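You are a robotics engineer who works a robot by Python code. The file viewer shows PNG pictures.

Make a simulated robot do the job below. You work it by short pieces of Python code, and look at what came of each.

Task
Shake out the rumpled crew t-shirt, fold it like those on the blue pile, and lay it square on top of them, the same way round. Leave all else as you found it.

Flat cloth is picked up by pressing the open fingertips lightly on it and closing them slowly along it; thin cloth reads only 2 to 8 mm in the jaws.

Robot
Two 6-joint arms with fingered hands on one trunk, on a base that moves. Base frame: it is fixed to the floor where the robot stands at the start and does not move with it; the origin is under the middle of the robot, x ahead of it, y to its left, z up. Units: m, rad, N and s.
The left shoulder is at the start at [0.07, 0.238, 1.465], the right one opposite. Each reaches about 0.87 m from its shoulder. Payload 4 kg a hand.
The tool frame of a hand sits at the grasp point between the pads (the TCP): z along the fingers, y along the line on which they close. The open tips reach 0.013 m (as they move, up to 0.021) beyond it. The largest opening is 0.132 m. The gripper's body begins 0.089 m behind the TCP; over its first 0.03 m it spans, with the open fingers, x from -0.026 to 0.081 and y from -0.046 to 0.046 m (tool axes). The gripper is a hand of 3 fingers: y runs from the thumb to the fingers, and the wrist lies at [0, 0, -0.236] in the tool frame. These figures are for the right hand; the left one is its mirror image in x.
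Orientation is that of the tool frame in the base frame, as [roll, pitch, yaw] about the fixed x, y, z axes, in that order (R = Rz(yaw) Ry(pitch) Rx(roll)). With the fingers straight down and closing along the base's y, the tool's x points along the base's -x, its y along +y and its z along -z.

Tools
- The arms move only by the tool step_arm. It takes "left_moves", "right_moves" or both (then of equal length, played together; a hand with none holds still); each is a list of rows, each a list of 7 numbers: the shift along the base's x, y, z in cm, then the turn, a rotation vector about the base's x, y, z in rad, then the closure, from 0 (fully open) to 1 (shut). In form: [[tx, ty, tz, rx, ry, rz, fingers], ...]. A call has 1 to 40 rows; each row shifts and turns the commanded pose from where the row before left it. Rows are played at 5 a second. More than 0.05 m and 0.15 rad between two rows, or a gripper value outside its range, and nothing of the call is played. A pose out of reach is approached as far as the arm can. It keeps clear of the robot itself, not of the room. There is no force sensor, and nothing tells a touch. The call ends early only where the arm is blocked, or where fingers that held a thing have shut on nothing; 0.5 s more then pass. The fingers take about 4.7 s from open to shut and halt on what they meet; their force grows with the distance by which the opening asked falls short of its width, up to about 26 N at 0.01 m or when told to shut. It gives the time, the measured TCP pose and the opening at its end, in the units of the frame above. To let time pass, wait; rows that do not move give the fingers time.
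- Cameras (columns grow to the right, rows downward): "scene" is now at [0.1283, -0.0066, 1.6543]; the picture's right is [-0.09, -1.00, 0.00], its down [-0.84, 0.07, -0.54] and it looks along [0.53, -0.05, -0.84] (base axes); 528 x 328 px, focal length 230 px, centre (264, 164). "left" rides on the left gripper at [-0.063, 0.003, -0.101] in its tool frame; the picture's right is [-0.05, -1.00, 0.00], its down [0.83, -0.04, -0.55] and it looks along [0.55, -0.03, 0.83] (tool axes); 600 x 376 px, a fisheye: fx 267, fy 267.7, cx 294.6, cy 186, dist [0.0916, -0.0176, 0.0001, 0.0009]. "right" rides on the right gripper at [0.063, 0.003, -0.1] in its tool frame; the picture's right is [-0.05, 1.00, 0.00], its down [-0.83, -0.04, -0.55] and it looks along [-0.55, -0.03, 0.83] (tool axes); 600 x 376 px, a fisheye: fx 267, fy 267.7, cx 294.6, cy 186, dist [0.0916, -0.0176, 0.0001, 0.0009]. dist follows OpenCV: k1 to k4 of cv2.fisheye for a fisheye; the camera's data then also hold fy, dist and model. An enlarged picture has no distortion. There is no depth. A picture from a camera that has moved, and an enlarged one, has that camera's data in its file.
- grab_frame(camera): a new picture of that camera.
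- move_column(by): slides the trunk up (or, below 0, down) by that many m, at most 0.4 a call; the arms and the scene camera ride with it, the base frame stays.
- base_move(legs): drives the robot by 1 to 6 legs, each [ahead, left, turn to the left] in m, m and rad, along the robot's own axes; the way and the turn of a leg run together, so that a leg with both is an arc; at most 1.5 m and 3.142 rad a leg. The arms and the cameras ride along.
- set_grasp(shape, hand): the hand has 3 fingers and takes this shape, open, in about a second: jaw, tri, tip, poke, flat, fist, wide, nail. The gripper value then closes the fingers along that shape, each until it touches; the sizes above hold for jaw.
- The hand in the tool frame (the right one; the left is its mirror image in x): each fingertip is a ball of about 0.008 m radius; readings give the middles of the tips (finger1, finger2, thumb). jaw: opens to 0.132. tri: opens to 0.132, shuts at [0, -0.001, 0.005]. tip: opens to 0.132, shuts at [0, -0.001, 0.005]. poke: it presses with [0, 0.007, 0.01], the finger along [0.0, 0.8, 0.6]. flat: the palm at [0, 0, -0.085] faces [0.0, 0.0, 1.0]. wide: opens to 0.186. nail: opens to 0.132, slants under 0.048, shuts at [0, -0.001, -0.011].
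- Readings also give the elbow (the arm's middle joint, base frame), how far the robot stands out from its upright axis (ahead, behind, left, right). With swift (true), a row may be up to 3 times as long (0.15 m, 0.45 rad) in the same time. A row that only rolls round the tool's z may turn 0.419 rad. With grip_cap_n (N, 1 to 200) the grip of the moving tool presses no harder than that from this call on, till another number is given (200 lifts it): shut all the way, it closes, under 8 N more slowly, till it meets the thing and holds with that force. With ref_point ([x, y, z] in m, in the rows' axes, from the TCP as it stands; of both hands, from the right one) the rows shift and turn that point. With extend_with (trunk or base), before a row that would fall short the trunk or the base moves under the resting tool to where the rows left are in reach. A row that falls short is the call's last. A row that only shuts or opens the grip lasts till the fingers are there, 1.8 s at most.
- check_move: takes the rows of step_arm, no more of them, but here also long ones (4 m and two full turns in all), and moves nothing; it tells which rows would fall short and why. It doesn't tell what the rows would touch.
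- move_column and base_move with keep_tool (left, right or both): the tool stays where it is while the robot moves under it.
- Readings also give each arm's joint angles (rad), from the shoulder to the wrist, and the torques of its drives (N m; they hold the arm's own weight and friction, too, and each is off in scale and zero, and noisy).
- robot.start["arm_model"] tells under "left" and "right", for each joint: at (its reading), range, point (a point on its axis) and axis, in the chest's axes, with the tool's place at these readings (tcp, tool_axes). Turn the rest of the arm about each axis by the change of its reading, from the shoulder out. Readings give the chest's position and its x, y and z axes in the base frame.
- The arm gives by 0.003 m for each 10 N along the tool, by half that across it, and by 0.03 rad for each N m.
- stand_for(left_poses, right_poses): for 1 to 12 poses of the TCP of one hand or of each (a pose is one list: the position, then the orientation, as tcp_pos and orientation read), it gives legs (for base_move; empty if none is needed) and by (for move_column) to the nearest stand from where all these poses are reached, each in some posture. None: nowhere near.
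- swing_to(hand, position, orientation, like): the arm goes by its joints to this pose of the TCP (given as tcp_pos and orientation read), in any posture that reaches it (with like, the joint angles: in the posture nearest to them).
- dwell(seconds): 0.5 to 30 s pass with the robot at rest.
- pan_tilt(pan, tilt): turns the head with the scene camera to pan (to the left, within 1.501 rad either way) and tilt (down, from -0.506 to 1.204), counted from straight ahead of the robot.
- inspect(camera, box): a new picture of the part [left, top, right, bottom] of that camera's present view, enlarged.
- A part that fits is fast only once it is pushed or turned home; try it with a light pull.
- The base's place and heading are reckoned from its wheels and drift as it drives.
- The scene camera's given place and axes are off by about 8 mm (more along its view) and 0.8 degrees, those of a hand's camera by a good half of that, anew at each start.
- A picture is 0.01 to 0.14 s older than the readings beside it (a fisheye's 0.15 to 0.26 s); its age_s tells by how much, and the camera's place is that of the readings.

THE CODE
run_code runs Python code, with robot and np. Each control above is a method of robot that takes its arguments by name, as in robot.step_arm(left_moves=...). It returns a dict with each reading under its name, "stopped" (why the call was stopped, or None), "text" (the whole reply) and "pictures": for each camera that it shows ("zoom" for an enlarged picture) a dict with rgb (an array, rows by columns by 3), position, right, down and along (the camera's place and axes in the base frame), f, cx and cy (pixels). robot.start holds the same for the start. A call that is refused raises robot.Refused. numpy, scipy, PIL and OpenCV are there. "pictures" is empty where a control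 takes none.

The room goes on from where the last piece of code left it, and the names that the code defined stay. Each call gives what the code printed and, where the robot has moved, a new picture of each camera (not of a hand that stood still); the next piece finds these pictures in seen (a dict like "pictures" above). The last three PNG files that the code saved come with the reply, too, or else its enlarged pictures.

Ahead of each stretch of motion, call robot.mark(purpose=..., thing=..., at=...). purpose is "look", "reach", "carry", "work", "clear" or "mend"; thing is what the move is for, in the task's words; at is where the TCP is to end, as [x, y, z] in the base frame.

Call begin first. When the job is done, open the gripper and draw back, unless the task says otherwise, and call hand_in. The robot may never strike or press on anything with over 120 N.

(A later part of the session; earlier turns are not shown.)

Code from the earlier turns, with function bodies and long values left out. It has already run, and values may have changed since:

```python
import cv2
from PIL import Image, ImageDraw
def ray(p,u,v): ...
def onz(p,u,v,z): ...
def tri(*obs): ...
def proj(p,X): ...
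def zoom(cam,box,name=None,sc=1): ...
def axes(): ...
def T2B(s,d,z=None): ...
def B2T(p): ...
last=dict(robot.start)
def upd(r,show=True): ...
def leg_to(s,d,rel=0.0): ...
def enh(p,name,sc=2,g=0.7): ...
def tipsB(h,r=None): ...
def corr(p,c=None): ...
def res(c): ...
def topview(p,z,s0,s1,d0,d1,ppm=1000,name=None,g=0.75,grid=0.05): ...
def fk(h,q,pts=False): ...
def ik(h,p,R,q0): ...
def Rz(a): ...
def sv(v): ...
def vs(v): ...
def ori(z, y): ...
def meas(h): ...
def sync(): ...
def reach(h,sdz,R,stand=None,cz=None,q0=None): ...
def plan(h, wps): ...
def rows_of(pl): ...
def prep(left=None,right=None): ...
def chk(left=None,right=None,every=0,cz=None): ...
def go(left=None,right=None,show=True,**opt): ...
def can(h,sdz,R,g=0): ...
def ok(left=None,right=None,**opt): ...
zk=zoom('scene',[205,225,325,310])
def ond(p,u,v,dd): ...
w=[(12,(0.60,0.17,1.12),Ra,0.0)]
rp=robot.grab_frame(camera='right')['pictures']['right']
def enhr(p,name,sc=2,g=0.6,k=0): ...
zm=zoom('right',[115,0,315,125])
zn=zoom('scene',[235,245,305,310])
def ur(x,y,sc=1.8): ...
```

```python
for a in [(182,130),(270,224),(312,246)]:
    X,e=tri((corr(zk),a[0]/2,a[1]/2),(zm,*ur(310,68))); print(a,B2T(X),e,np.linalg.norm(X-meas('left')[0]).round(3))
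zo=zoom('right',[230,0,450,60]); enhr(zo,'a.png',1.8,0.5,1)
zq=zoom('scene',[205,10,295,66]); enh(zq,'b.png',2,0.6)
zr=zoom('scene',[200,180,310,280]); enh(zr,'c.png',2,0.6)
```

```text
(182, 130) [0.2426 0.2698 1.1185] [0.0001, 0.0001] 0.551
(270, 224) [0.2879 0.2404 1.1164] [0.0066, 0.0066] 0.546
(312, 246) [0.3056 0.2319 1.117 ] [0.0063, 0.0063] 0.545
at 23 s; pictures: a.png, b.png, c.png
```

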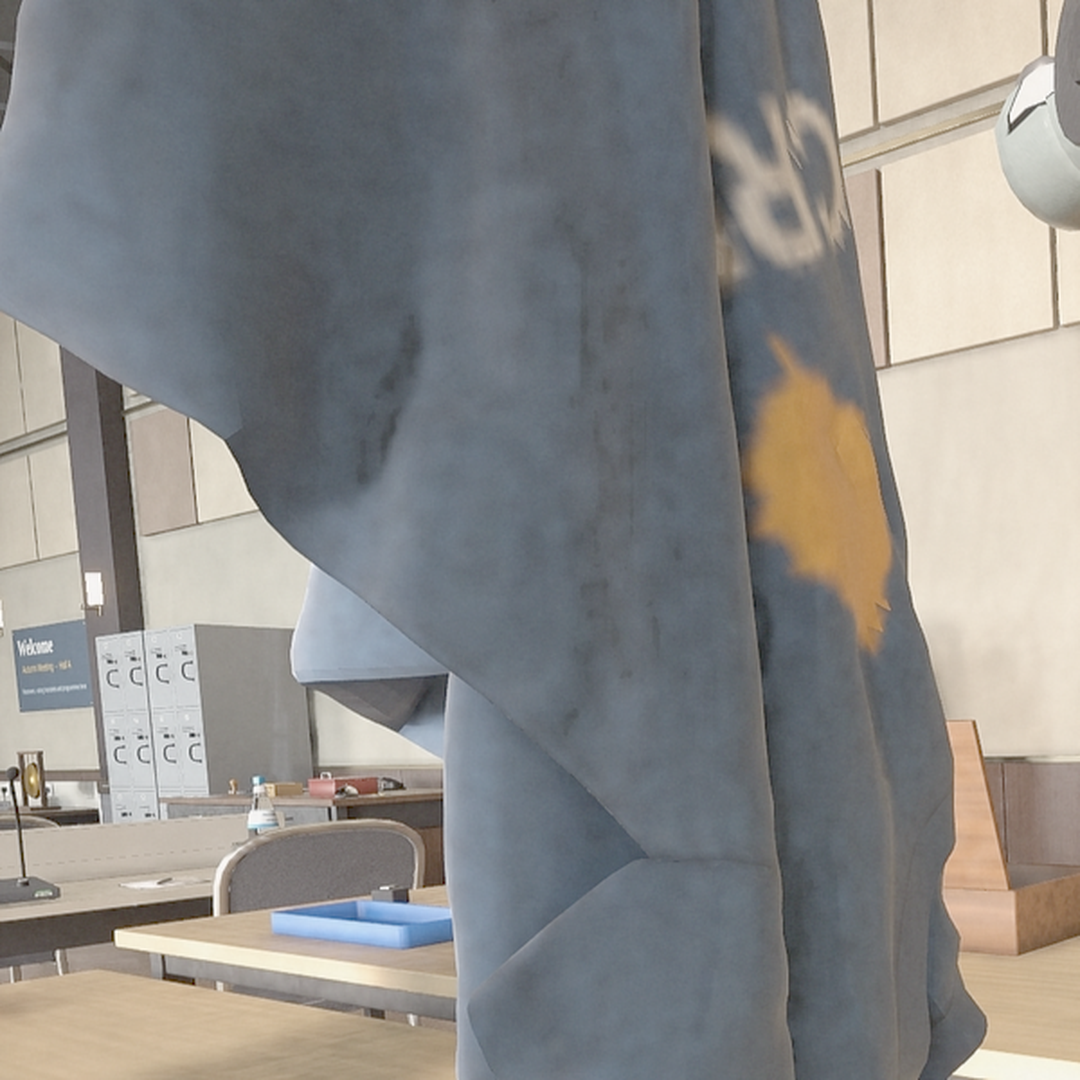

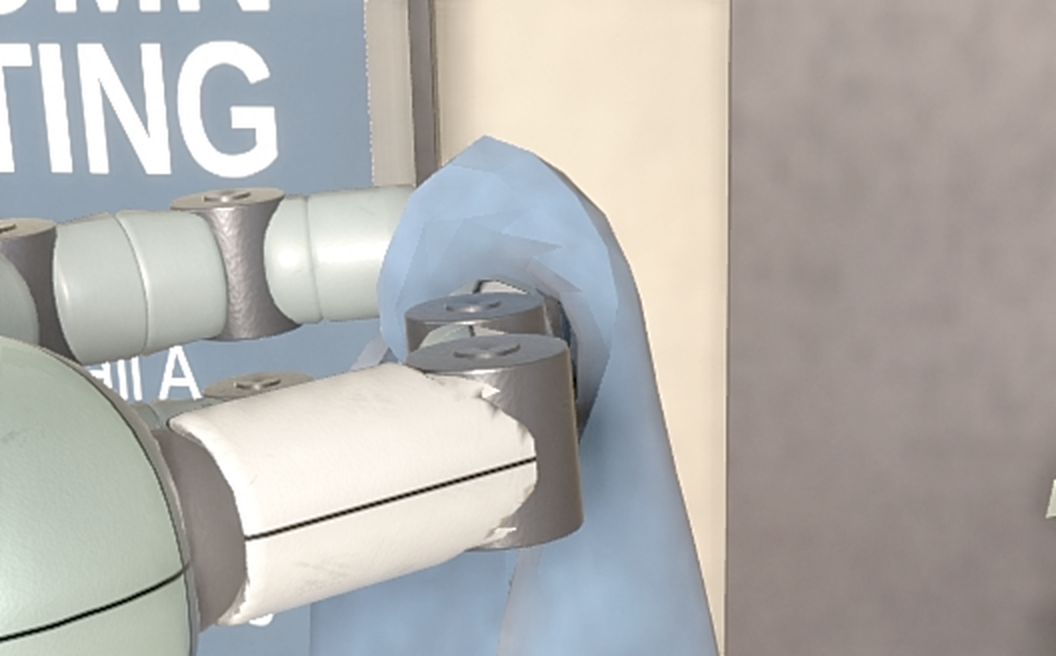

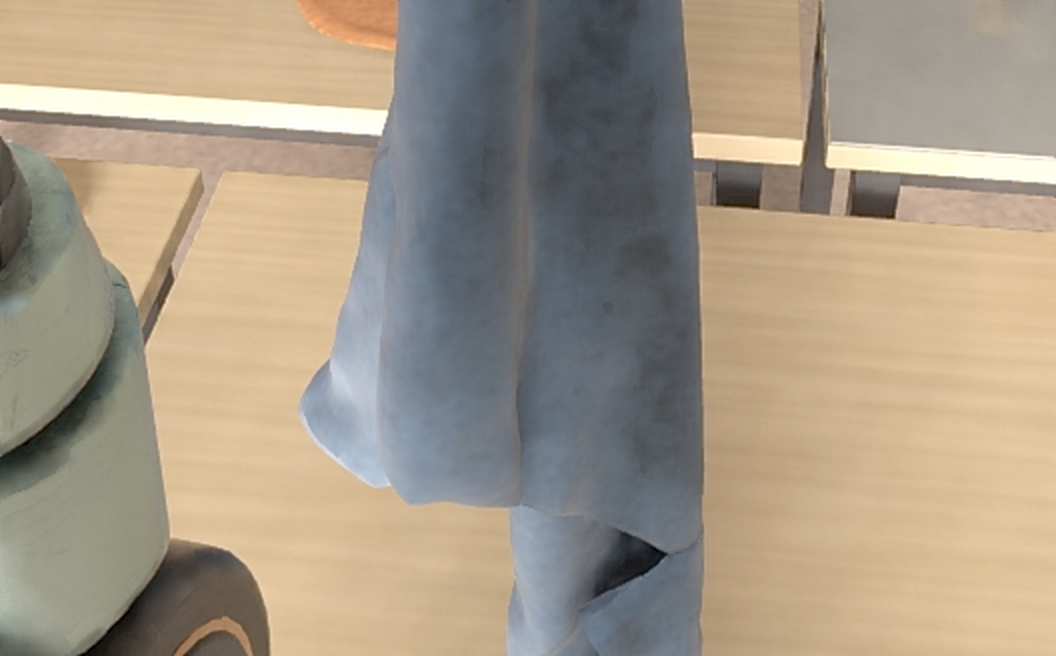

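```python
def epi(pa,ua,va,pb,ds,f=None):
    for dd in ds:
        X=ond(pa,ua,va,dd); uv=proj(pb,T2B(*X))[0]
        print('   ',X,(uv if f is None else f(uv)).round(0),np.linalg.norm(T2B(*X)-meas('left')[0]).round(3))
fr=lambda uv,sc=1.8:np.array([uv[1]*sc,(599-uv[0])*sc])
for a in [(520,503),(410,503),(385,470)]:
    print(a); epi(corr(zr),a[0]/2,a[1]/2,zo,np.arange(0.06,0.22,0.02),fr)
zt=zoom('right',[300,0,520,30]); enhr(zt,'a.png',1.5,0.5,1)
```

```text
(520, 503)
    [0.38   0.06   1.3594] [-1470. -1744.] 0.358
    [0.3767 0.08   1.331 ] [ -924. -1052.] 0.372
    [0.3734 0.1    1.3025] [-545. -570.] 0.389
    [0.3701 0.12   1.2741] [-265. -216.] 0.408
    [0.3669 0.14   1.2457] [-51.  56.] 0.43
    [0.3636 0.16   1.2173] [119. 271.] 0.452
    [0.3603 0.18   1.1888] [257. 446.] 0.477
    [0.357  0.2    1.1604] [371. 590.] 0.503
(410, 503)
    [0.3512 0.06   1.3552] [-1408. -1420.] 0.359
    [0.3455 0.08   1.3264] [-924. -831.] 0.374
    [0.3398 0.1    1.2977] [-580. -412.] 0.392
    [0.3341 0.12   1.2689] [-323.  -99.] 0.412
    [0.3284 0.14   1.2401] [-123.  144.] 0.434
    [0.3227 0.16   1.2113] [ 36. 338.] 0.458
    [0.3171 0.18   1.1826] [166. 497.] 0.483
    [0.3114 0.2    1.1538] [275. 629.] 0.51
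(385, 470)
    [0.3455 0.06   1.3678] [-1421. -1507.] 0.348
    [0.3393 0.08   1.3401] [-942. -918.] 0.362
    [0.3331 0.1    1.3124] [-601. -497.] 0.379
    [0.327  0.12   1.2847] [-345. -182.] 0.397
    [0.3208 0.14   1.2569] [-147.   63.] 0.418
    [0.3146 0.16   1.2292] [ 12. 259.] 0.441
    [0.3085 0.18   1.2015] [142. 418.] 0.465
    [0.3023 0.2    1.1738] [250. 552.] 0.49
at 23 s; pictures: a.png
```

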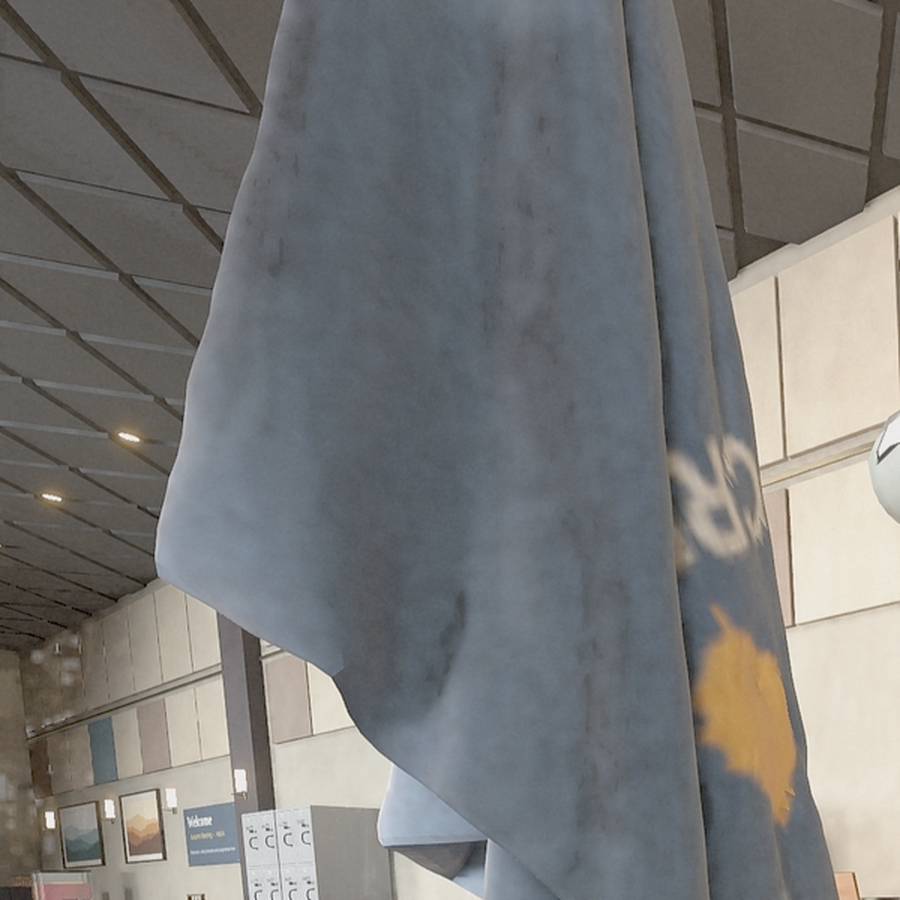

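```python
def orix(z,x):  # fingers along z, tool x along x, in (s,d,z)
    z=sv(z); z/=np.linalg.norm(z); x=sv(x); x=x-z*(x@z); x/=np.linalg.norm(x)
    return np.stack([x,np.cross(z,x),z],1)
def cam(h,z,c): # orientation with the camera's side toward c
    return orix(z,np.array(c,float)*(1 if h=='right' else -1))
fL=[0.68,0.73,-0.05]; fR=np.array([-0.75,0.64,0.17]); fR/=np.linalg.norm(fR)
RL1=cam('left',[0.6,0.8,0.05],[1,-0.7,0]); RL2=cam('left',fL,[0,0,-1]); RR=cam('right',fR,[0,0,1])
M=np.array([0.405,0.25,1.62]); G=M+[0.003,0.005,-0.052]
wl=[(11,(0.375,0.25,1.645),RL1,1),(11,tuple(M),RL2,1)]
wr=[(11,(0.60,0.19,1.36),cam('right',[-0.75,0.62,0.1],[-0.4,-0.6,0.7]),0.1),(11,tuple(G-0.12*fR),RR,0.3)]
chk(left=wl,right=wr,every=6)
print(ok(left=wl+[(5,None,None,1)],right=wr+[(5,tuple(G),RR,0.3)]))
```

```text
left 22 max step 0.37 0.143
   0 [0.34 0.25 1.66] [ 0.98 -0.19  0.    2.18  0.35 -1.5   1.48] 0.0
   6 [0.3597 0.25   1.6529] [ 0.97 -0.19  0.    2.15  0.45 -1.49  0.61] 0.0
   12 [0.3779 0.25   1.6432] [ 0.99 -0.21  0.    2.11  0.48 -1.55 -0.26] 0.0
   18 [0.3947 0.25   1.6304] [ 0.99 -0.22  0.    2.08  0.54 -1.57 -1.13] 0.0
   22 [0.405 0.25  1.62 ] [ 1.   -0.25  0.    2.06  0.52 -1.63 -1.72] 0.0
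  worst 0.0 max dq 0.15
right 22 max step 2.42 0.073
   0 [0.6  0.17 1.12] [-0.11  0.42  0.    1.65  1.96 -1.   -1.59] 0.0
   6 [0.6    0.1854 1.2578] [-0.09  0.58  0.    1.97  1.98 -0.76 -0.86] 0.0
   12 [0.5988 0.1899 1.379 ] [ 0.01  0.77  0.    2.2   1.81 -0.52  0.03] 0.0
   18 [0.5512 0.1858 1.4852] [ 0.32  0.51  0.    2.34  1.27 -0.82  1.05] 0.0
   22 [0.498  0.1782 1.5476] [ 0.54  0.04  0.    2.38  0.93 -1.24  1.41] 0.0
  worst 0.0 max dq 0.19
every row is in reach
left fingertips at the last pose, as now bent (base frame): [[0.851, -0.236, 1.609], [0.852, -0.235, 1.633], [0.857, -0.22, 1.621]]
right fingertips at the last pose, as now bent (base frame): [[0.888, -0.361, 1.561], [0.889, -0.357, 1.537], [0.748, -0.31, 1.548]]
right hand would fall short: row 25, 26, 27 (row 25: the arm would meet the robot's body; short by 0.014 m and 0.0 rad; the last pose is in reach with the trunk moved by -0.15 m; with extend_with the robot looks for a place from which the rows are in reach)
left fingertips at the last pose, as now bent (base frame): [[0.851, -0.236, 1.609], [0.852, -0.235, 1.633], [0.858, -0.22, 1.621]]
right fingertips at the last pose, as now bent (base frame): [[0.928, -0.25, 1.581], [0.929, -0.246, 1.557], [0.788, -0.199, 1.569]]
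False
at 23 s; pictures: scene
```

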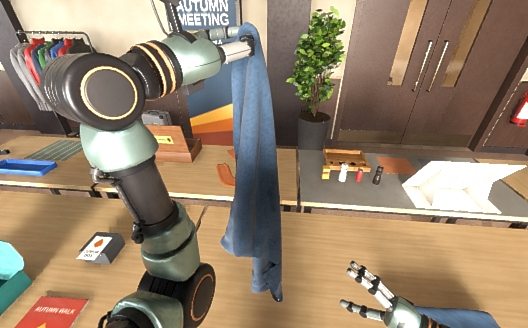

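```python
print(reach('right',tuple(G),RR,q0=[0.54,0.04,0,2.38,.93,-1.24,1.41]))
for Ms,Md,aL,aR,dz in [(0.43,0.25,0.95,1.05,0.052),(0.43,0.28,0.95,1.05,0.052),(0.43,0.25,1.0,1.15,0.052),(0.43,0.25,0.95,1.05,0.07)]:
    fL=[np.sin(aL),np.cos(aL),0.0]; fR=np.array([-np.sin(aR),np.cos(aR),0.17]); fR/=np.linalg.norm(fR)
    RL2=cam('left',fL,[0,0,-1]); RR=cam('right',fR,[0,0,1])
    M=np.array([Ms,Md,1.62]); G=M+[0.003,0.005,-dz]
    print(Ms,Md,aL,aR,dz,reach('left',tuple(M),RL2,q0=[1,-.25,0,2.06,.5,-1.6,-1.7]),reach('right',tuple(G),RR,q0=[0.54,0.04,0,2.38,.93,-1.24,1.41]))
    wl=[(11,(0.385,0.25,1.645),RL1,1),(11,tuple(M),RL2,1)]
    wr=[(11,(0.61,0.20,1.36),cam('right',[-0.75,0.62,0.1],[-0.4,-0.6,0.7]),0.1),(11,tuple(G-0.12*fR),RR,0.3)]
    print(ok(left=wl+[(5,None,None,1)],right=wr+[(5,tuple(G),RR,0.3)]))
```

```text
(array([ 0.6962, -0.4014,  0.    ,  2.0409,  0.6701, -1.2941,  1.0981]), 0.004908257932928291)
0.43 0.25 0.95 1.05 0.052 (array([ 0.9903, -0.185 ,  0.    ,  1.9544,  0.7872, -1.5083, -1.7758]), 6.133013392674357e-10) (array([ 0.7595, -0.1547,  0.    ,  1.9469,  1.0278, -1.2562,  1.1392]), 2.646431924401054e-09)
True
0.43 0.28 0.95 1.05 0.052 (array([ 1.0219, -0.1596,  0.    ,  1.8395,  0.8145, -1.4404, -1.8271]), 7.615993528558976e-08) (array([ 0.8106, -0.1333,  0.    ,  1.8236,  1.0657, -1.208 ,  1.0796]), 7.547014480461431e-14)
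True
0.43 0.25 1.0 1.15 0.052 (array([ 1.0007, -0.1489,  0.    ,  1.9204,  0.8699, -1.492 , -1.787 ]), 2.4105929726649298e-08) (array([ 0.7952, -0.0987,  0.    ,  1.8653,  1.1826, -1.2584,  1.0946]), 2.4481607500624285e-13)
True
0.43 0.25 0.95 1.05 0.07 (array([ 0.9903, -0.185 ,  0.    ,  1.9544,  0.7872, -1.5083, -1.7758]), 6.133013392674357e-10) (array([ 0.7105, -0.1567,  0.    ,  1.9567,  1.0412, -1.2432,  1.1   ]), 7.1768195128741264e-09)
True
at 23 s; pictures: scene
```

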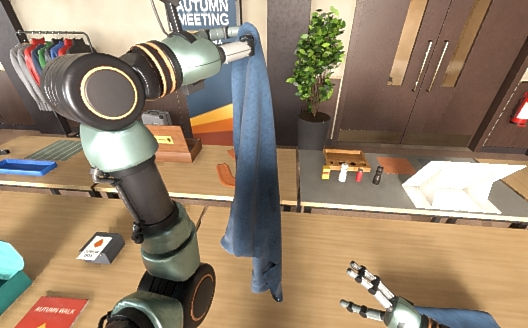

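```python
aL,aR=0.95,1.05
fL=[np.sin(aL),np.cos(aL),0.0]; fR=np.array([-np.sin(aR),np.cos(aR),0.17]); fR/=np.linalg.norm(fR)
RL2=cam('left',fL,[0,0,-1]); RR=cam('right',fR,[0,0,1])
M=np.array([0.43,0.25,1.62]); G=M+[0.003,0.005,-0.052]
wl=[(11,(0.385,0.25,1.645),RL1,1),(12,tuple(M),RL2,1)]
wr=[(11,(0.61,0.20,1.36),cam('right',[-0.75,0.62,0.1],[-0.4,-0.6,0.7]),0.1),(12,tuple(G-0.12*fR),RR,0.3)]
robot.mark(purpose='reach',thing='hem corner of the crew t-shirt',at=list(T2B(*G)))
if ok(wl,wr): go(wl,wr)
```

```text
t 28.9 stopped None
left sdz [0.4293 0.2495 1.6207] gap 0.0048 q [0.993, -0.187, 0.0, 1.97, 0.784, -1.52, -1.761]
right sdz [0.5352 0.1959 1.5479] gap 0.0921 q [0.592, 0.419, 0.0, 2.182, 1.452, -1.005, 1.3]
robot sd [ 0.4344 -0.3314] rel head -0.006 chest z 1.4647
left err [-0.0007 -0.0005  0.0007] 0.004
right err [-0.0004 -0.0002  0.    ] 0.003
at 29 s; pictures: scene, right, left
```

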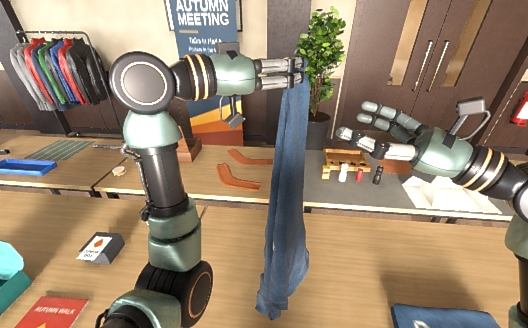

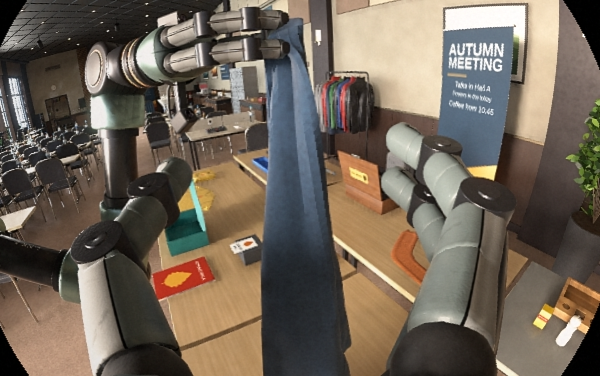

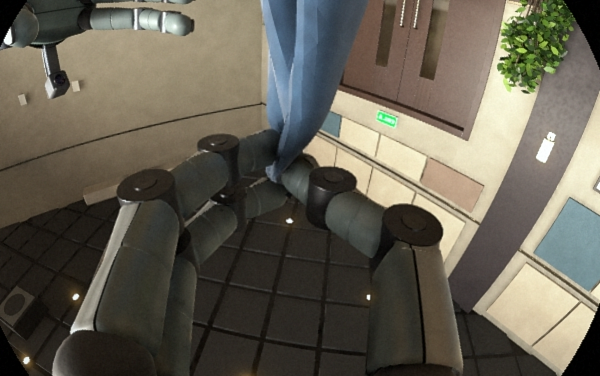

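```python
S4=dict(seen)
za=zoom('scene',[230,205,350,325]); enh(za,'a.png',2,0.55)
zb=zoom('scene',[230,50,350,210]); enh(zb,'b.png',2,0.55)
zc=zoom('right',[215,5,385,175]); enh(zc,'c.png',1.6,0.55)
```

```text
at 30 s; pictures: a.png, b.png, c.png
```

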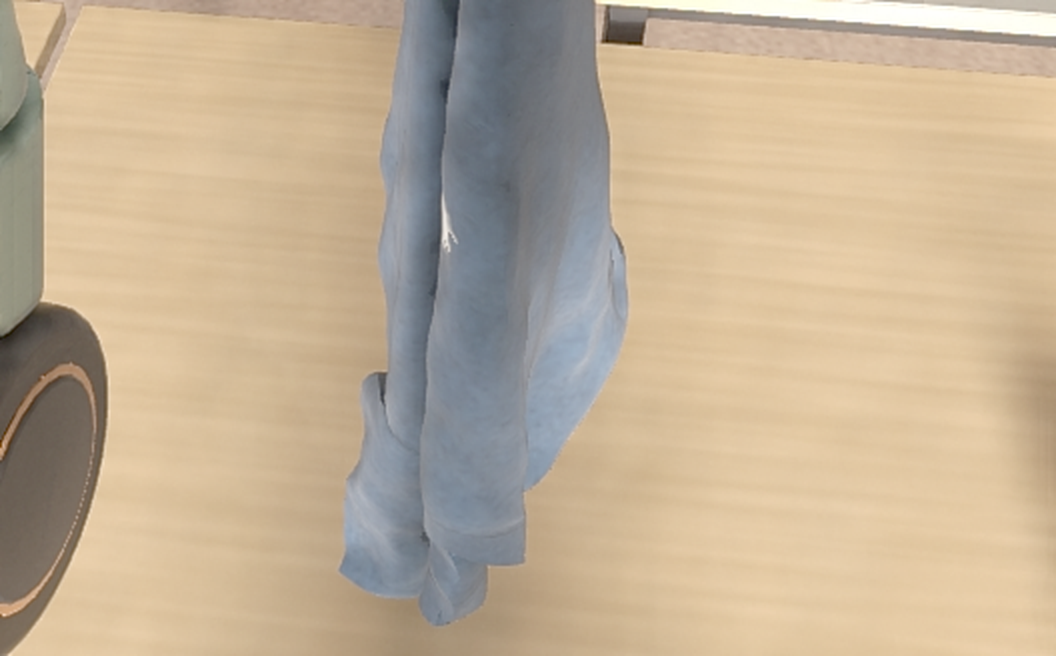

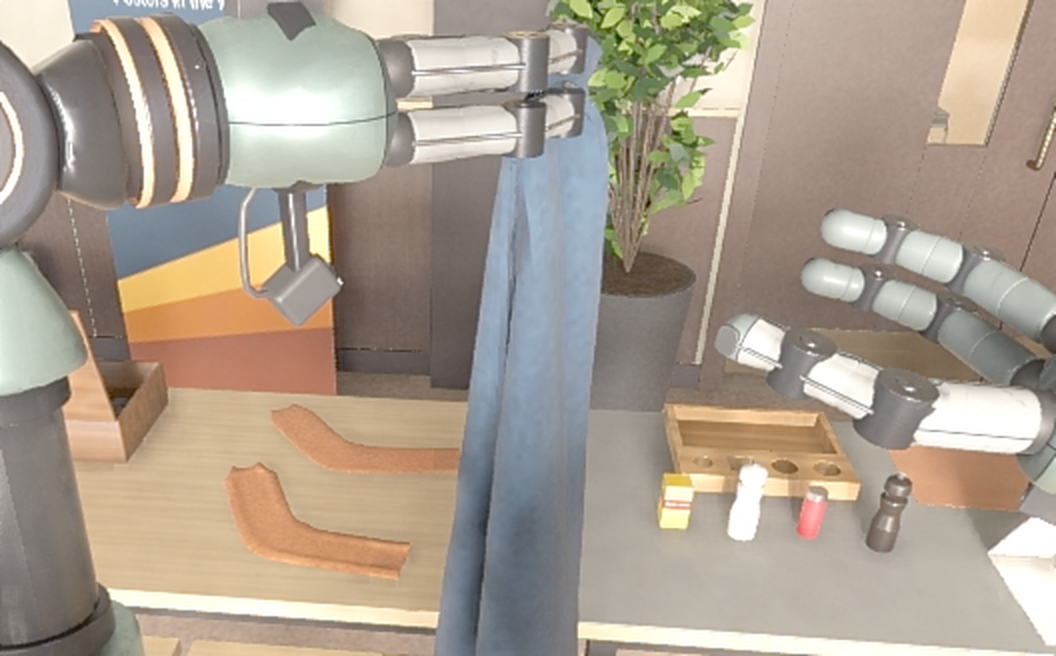

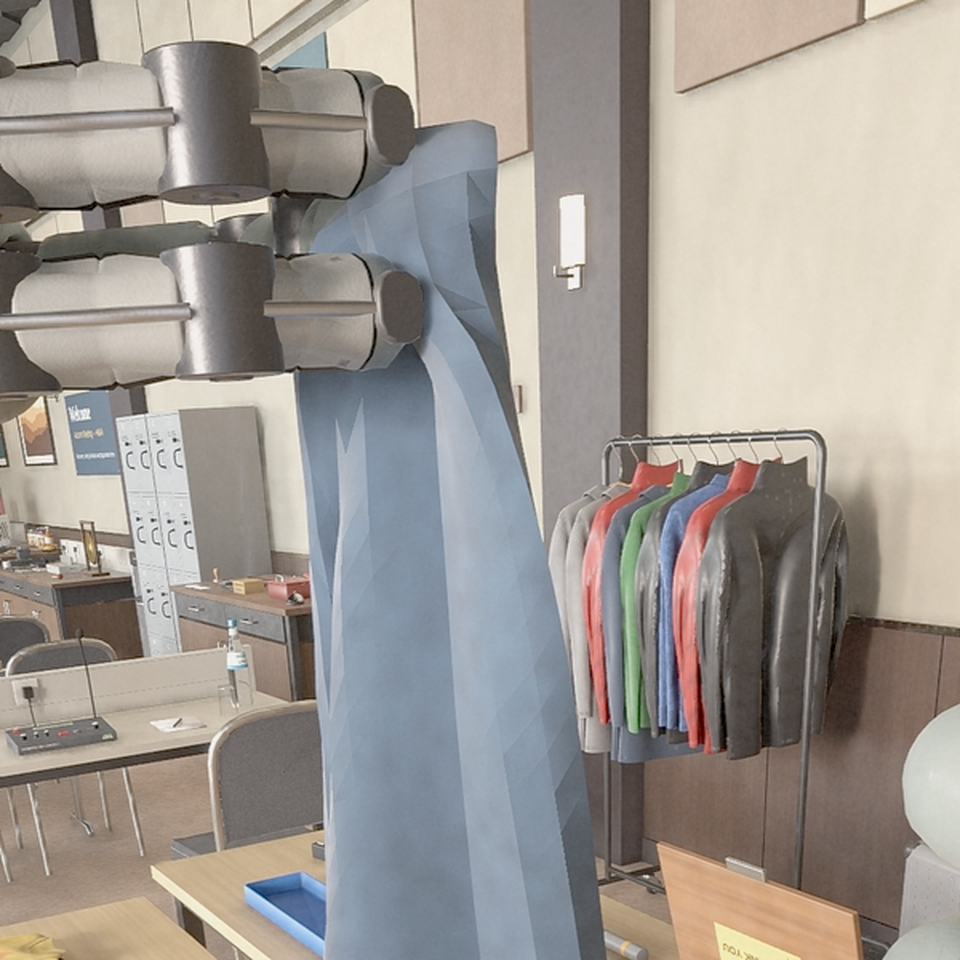

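```python
zc=zoom('right',[240,236,380,376]); enh(zc,'a.png',1.7,0.45)
zd2=zoom('scene',[250,160,330,280]); enh(zd2,'b.png',2,0.55)
ze2=zoom('left',[220,0,400,120]); enh(ze2,'c.png',1.5,0.55)
```

```text
at 30 s; pictures: a.png, b.png, c.png
```

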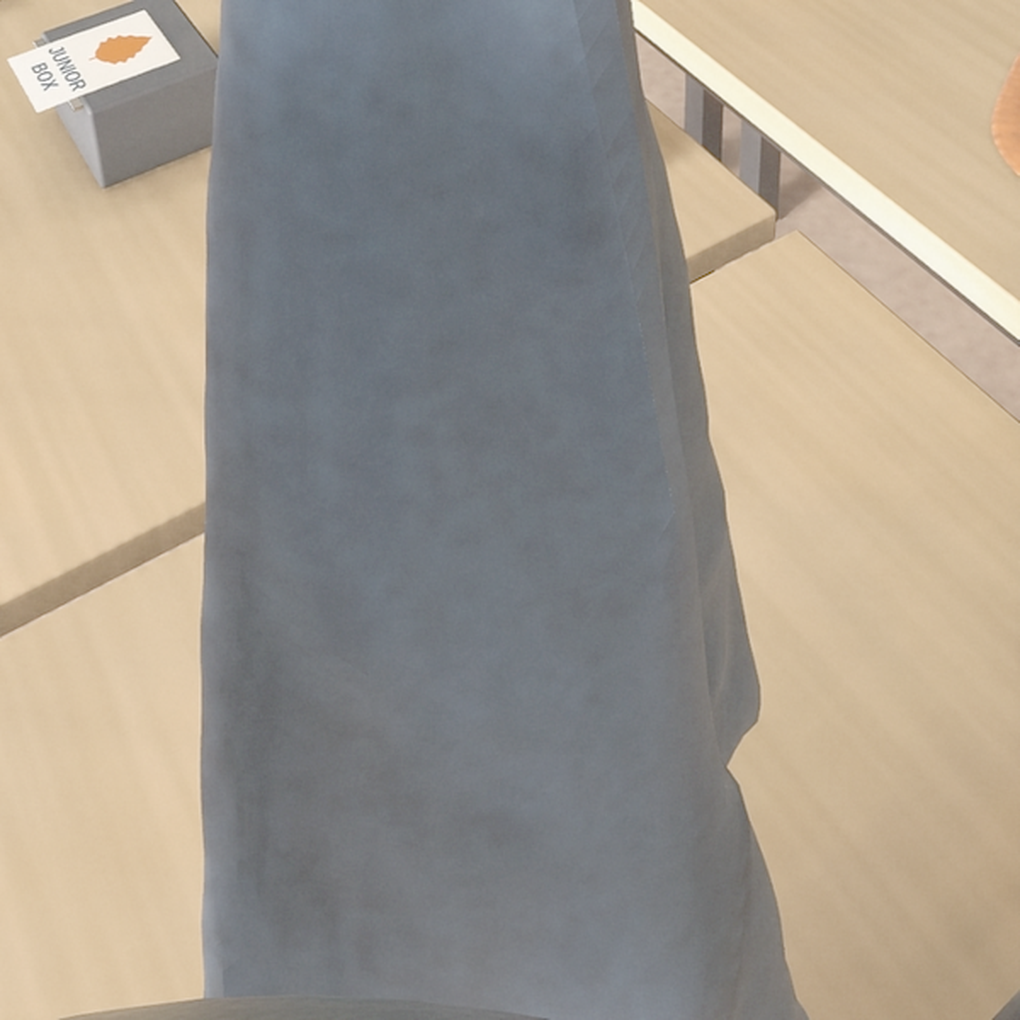

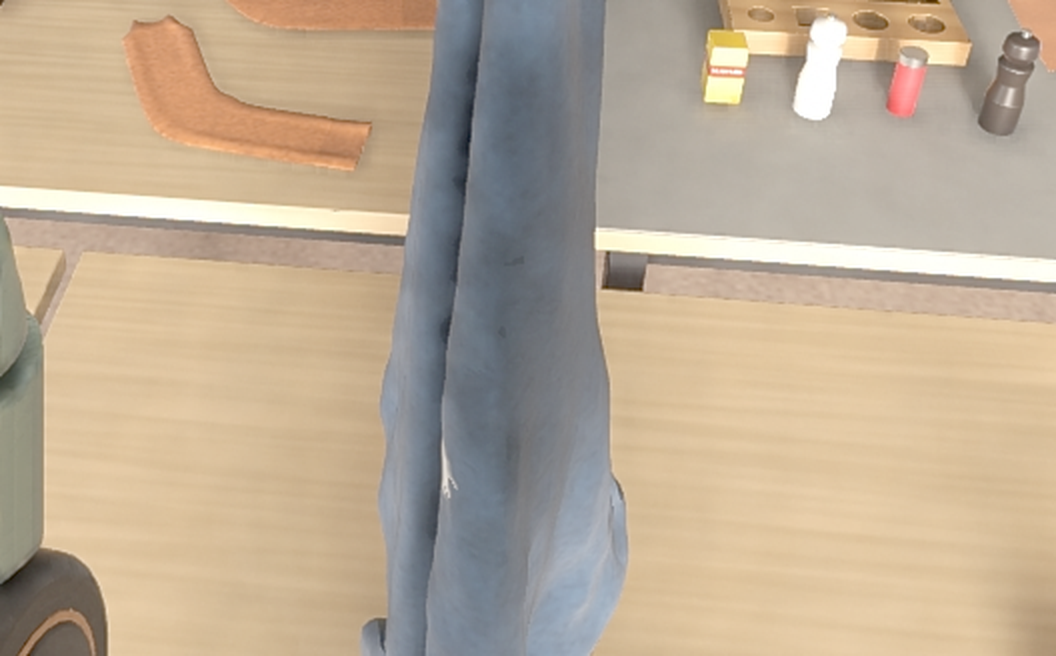

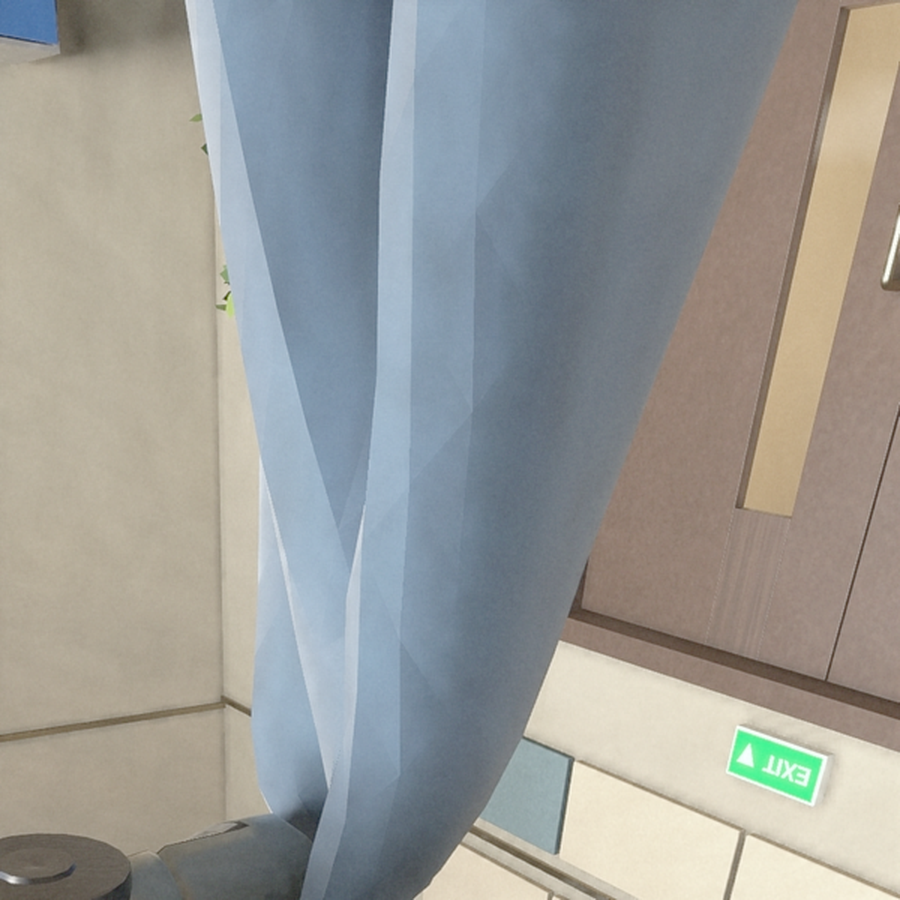

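```python
X,e=tri((corr(S4['scene']),294,97),(S4['right'],290,82)); print(B2T(X),e)
X,e=tri((S4['left'],305,70),(S4['right'],290,82)); print(B2T(X),e)
print(B2T(tipsB('left')), proj(S4['right'],tipsB('left')))
G=np.array([0.430,0.253,1.574])
print(proj(S4['right'],T2B(*G)),proj(corr(S4['scene']),T2B(*G)),proj(S4['left'],T2B(*G)))
G2=G+0.004*fR
print(ok(right=[(6,tuple(G2),RR,0.35)]))
```

```text
[0.4332 0.2491 1.5795] [0.0054, 0.0054]
[0.4315 0.2526 1.5798] [0.0048, 0.0048]
[[0.4366 0.2462 1.6083]
 [0.4347 0.2474 1.6324]
 [0.426  0.2578 1.6209]] [[285.2149  52.1937]
 [283.627   21.7269]
 [290.809   37.938 ]]
[[291.158   94.5616]] [[292.5708  96.2595]] [[308.0178  68.187 ]]
True
at 30 s; pictures: scene
```

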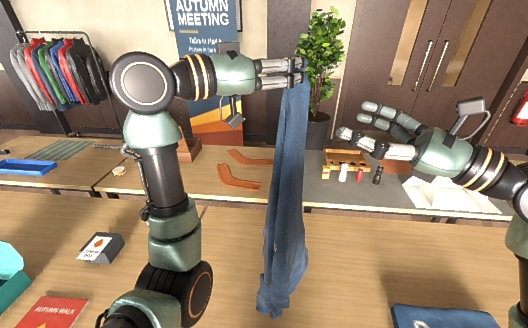

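```python
G2=np.array([0.431,0.252,1.573])+0.001*fR
go(right=[(6,tuple(G2),RR,0.4),(9,None,None,1.0),(3,None,None,1.0)])
print(last['right_fingertips'])
```

```text
t 35.8 stopped None
left sdz [0.4283 0.2497 1.6208] gap 0.0048 q [0.993, -0.187, 0.0, 1.97, 0.784, -1.52, -1.761]
right sdz [0.429  0.2519 1.5733] gap 0.0118 q [0.768, -0.173, 0.0, 1.97, 1.005, -1.279, 1.162]
robot sd [ 0.4344 -0.3314] rel head -0.006 chest z 1.4647
right err [-0.0011 -0.0006  0.0001] 0.004
[[0.0115, 0.0118, 0.0037], [-0.0123, 0.0107, 0.003], [0.0001, -0.0065, 0.0015]]
at 36 s; pictures: scene, right, left
```

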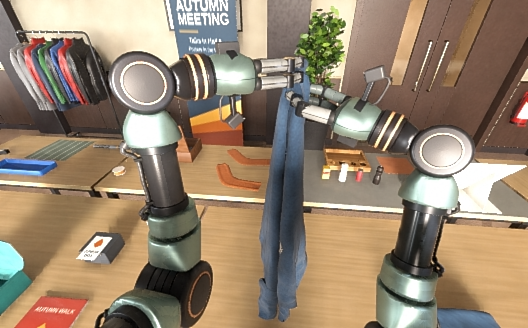

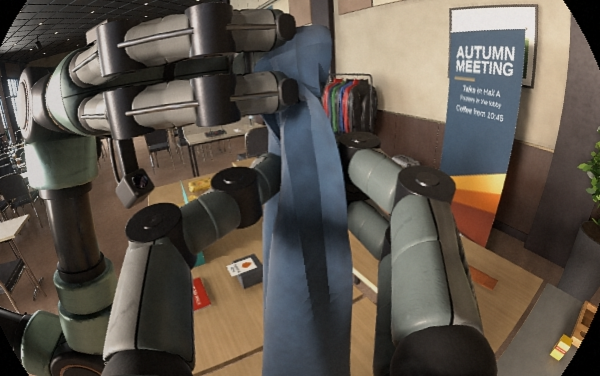

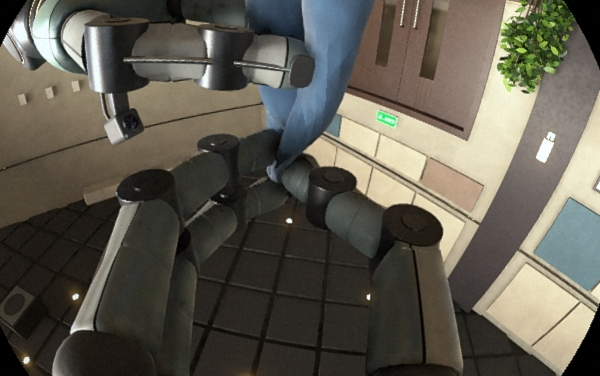

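```python
fLv=np.array(fL)
RR1=cam('right',[-0.85,0.52,0.1],[0.52,0.85,0]); RR2=cam('right',[-0.85,0.52,0.05],[0,0,-1])
RL3=cam('left',[0.75,0.66,-0.05],[0,0,-1])
wl=[(4,None,None,0.7),(4,tuple(M-0.09*fLv+[0,0,0.003]),None,0.6),(11,(0.27,0.17,1.38),None,0.4),(11,(0.22,0.14,1.10),RL3,0.3)]
wr=[(8,None,None,1),(11,(0.43,0.25,1.59),RR1,1),(11,(0.425,0.25,1.60),RR2,1)]
chk(wl,wr,every=8)
```

```text
left 30 max step 3.02 0.01
   0 [0.43 0.25 1.62] [ 0.99 -0.19  0.    1.96  0.78 -1.51 -1.78] 0.0
   8 [0.3568 0.1976 1.623 ] [ 0.97  0.17  0.    2.15  1.09 -1.47 -1.55] 0.0
   16 [0.288  0.1764 1.4619] [ 0.29  0.85  0.    2.31  1.56 -0.72 -1.85] 0.0
   24 [0.2434 0.1567 1.2575] [-0.28  0.86  0.    2.12  2.17 -0.5  -2.91] 0.0
   30 [0.22 0.14 1.1 ] [-0.35  0.58  0.    1.88  1.94 -0.66 -3.  ] 0.0305
  worst 0.0305 max dq 0.17
right 30 max step 0.21 0.143
   0 [0.4301 0.2525 1.5732] [ 0.77 -0.17  0.    1.96  1.01 -1.27  1.15] 0.0
   8 [0.4301 0.2525 1.5732] [ 0.77 -0.17  0.    1.96  1.01 -1.27  1.15] 0.0
   16 [0.4301 0.2505 1.5851] [ 0.82 -0.18  0.    1.98  0.93 -1.34  2.37] 0.0
   24 [0.4286 0.25   1.5953] [ 0.78 -0.14  0.    1.78  1.27 -1.14  3.  ] 0.0745
   30 [0.425 0.25  1.6  ] [ 0.68 -0.26  0.    1.53  1.77 -0.91  3.  ] 0.168
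  worst 0.168 max dq 0.15
left hand would fall short: row 26, 27, 28, 29, 30 (row 26: joint 6 at its end (1 is at the shoulder); short by 0.018 m and 0.0 rad; another posture of the arm reaches the last pose; with extend_with the robot looks for a place from which the rows are in reach)
right hand would fall short: row 21, 22, 23, 24, 25, 26, 27, 28, 29, 30 (row 21: joint 6 at its end (1 is at the shoulder); short by 0.001 m and 0.087 rad; another posture of the arm reaches the last pose; with extend_with the robot looks for a place from which the rows are in reach)
left fingertips at the last pose, as now bent (base frame): [[0.683, -0.101, 1.089], [0.684, -0.099, 1.113], [0.689, -0.087, 1.101]]
right fingertips at the last pose, as now bent (base frame): [[0.847, -0.239, 1.589], [0.848, -0.24, 1.613], [0.866, -0.246, 1.601]]
at 38 s; pictures: scene
```

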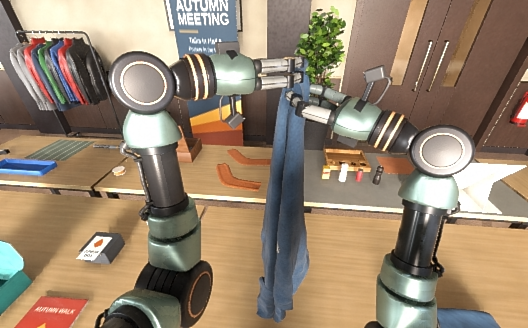

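```python
RR1=cam('right',[-0.85,0.52,0.1],[-0.52,-0.85,0]); RR2=cam('right',[-0.85,0.52,0.05],[0,0,-1])
RL3=cam('left',[0.85,0.5,-0.05],[0.5,-0.85,-0.6])
wl=[(4,None,None,0.7),(4,tuple(M-0.09*fLv+[0,0,0.003]),None,0.6),(12,(0.27,0.18,1.38),cam('left',[0.83,0.55,0],[0.2,-0.3,-1]),0.4),(12,(0.22,0.17,1.10),RL3,0.3)]
wr=[(9,None,None,1),(11,(0.43,0.25,1.59),RR1,1),(12,(0.425,0.25,1.60),RR2,1)]
chk(wl,wr,every=8)
```

```text
left 32 max step 3.03 0.057
   0 [0.43 0.25 1.62] [ 0.99 -0.19  0.    1.96  0.78 -1.51 -1.78] 0.0
   8 [0.3568 0.1976 1.623 ] [ 0.97  0.17  0.    2.15  1.09 -1.47 -1.55] 0.0
   16 [0.292  0.1838 1.4815] [ 0.39  0.76  0.    2.27  1.55 -0.84 -1.6 ] 0.0
   24 [0.25  0.176 1.291] [-0.1   0.81  0.    2.06  2.07 -0.68 -2.16] 0.0
   32 [0.22 0.17 1.1 ] [-0.11  0.51  0.    1.53  2.11 -1.05 -2.26] 0.0
  worst 0.0 max dq 0.13
right 32 max step 0.21 0.143
   0 [0.4301 0.2525 1.5732] [ 0.77 -0.17  0.    1.96  1.01 -1.27  1.15] 0.0
   8 [0.4301 0.2525 1.5732] [ 0.77 -0.17  0.    1.96  1.01 -1.27  1.15] 0.0
   16 [0.4301 0.2507 1.5832] [ 0.82 -0.16  0.    1.96  0.97 -1.33  0.21] 0.0
   24 [0.4292 0.25   1.5941] [ 0.87 -0.17  0.    1.95  0.93 -1.38 -0.84] 0.0
   32 [0.425 0.25  1.6  ] [ 0.91 -0.19  0.    1.94  0.89 -1.43 -1.86] 0.0
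  worst 0.0 max dq 0.14
every row is in reach
left fingertips at the last pose, as now bent (base frame): [[0.705, -0.095, 1.1], [0.719, -0.078, 1.111], [0.715, -0.08, 1.094]]
right fingertips at the last pose, as now bent (base frame): [[0.847, -0.239, 1.589], [0.848, -0.24, 1.613], [0.866, -0.246, 1.601]]
at 38 s; pictures: scene
```

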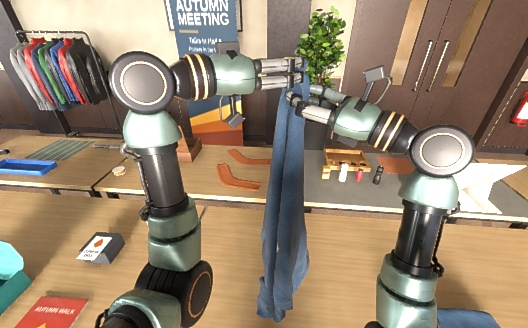

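```python
robot.mark(purpose='reach',thing='sleeve of the crew t-shirt',at=list(T2B(0.22,0.17,1.10)))
go(wl,wr)
```

```text
t 47.3 stopped None
left sdz [0.2188 0.1696 1.101 ] gap 0.0921 q [-0.115, 0.517, 0.0, 1.541, 2.115, -1.045, -2.258]
right sdz [0.4251 0.2493 1.6002] gap 0.0092 q [0.908, -0.188, 0.0, 1.955, 0.887, -1.431, -1.854]
robot sd [ 0.4344 -0.3314] rel head -0.006 chest z 1.4647
left err [-0.0012 -0.0004  0.001 ] 0.005
right err [ 0.0001 -0.0007  0.0002] 0.005
at 47 s; pictures: scene, right, left
```

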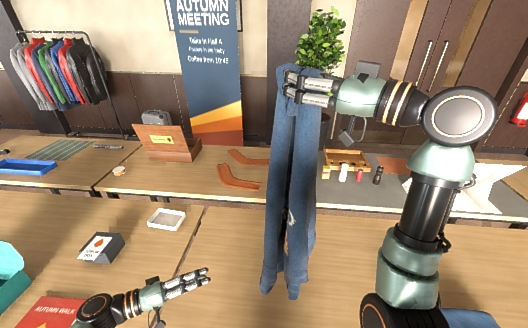

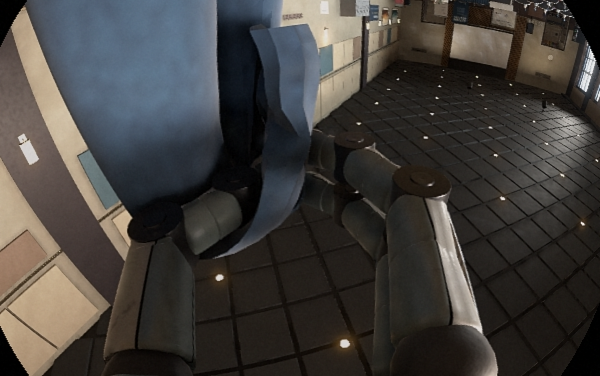

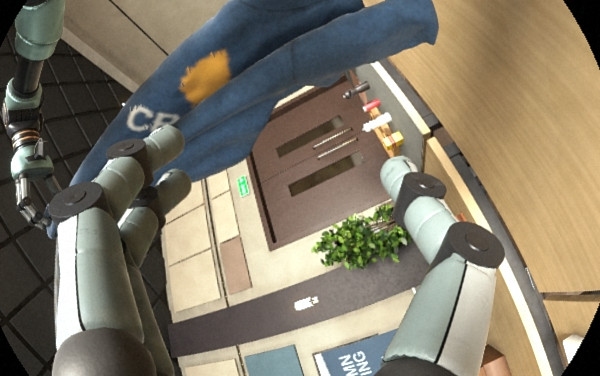

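```python
S5=dict(seen)
def upright(p,center,fov=0.9,size=900,name=None,g=0.55):
    # a level pinhole view toward a point, resampled from a picture
    o=np.array(p['position']); a=T2B(*center)-o; a/=np.linalg.norm(a); r=np.cross(a,[0,0,1]); r/=np.linalg.norm(r); d=np.cross(a,r)
    f=size/2/np.tan(fov/2); uu,vv=np.meshgrid(np.arange(size)-size/2,np.arange(size)-size/2)
    X=o+(a+uu[...,None]/f*r+vv[...,None]/f*d).reshape(-1,3)
    uv=proj(p,X).reshape(size,size,2).astype(np.float32)
    im=cv2.remap(p['rgb'],uv[...,0],uv[...,1],cv2.INTER_CUBIC)
    q=dict(rgb=im,position=o,right=r,down=d,along=a,f=f,cx=size/2,cy=size/2)
    if name: enh(q,name,1,g)
    return q
zl=zoom('left',[140,0,450,190])
ul=upright(zl,(0.43,0.27,1.1),1.1,1000,'a.png')
za=zoom('scene',[235,190,345,305]); enh(za,'b.png',2,0.55)
zb=zoom('scene',[245,55,355,130]); enh(zb,'c.png',2,0.55)
```

```text
at 49 s; pictures: a.png, b.png, c.png
```

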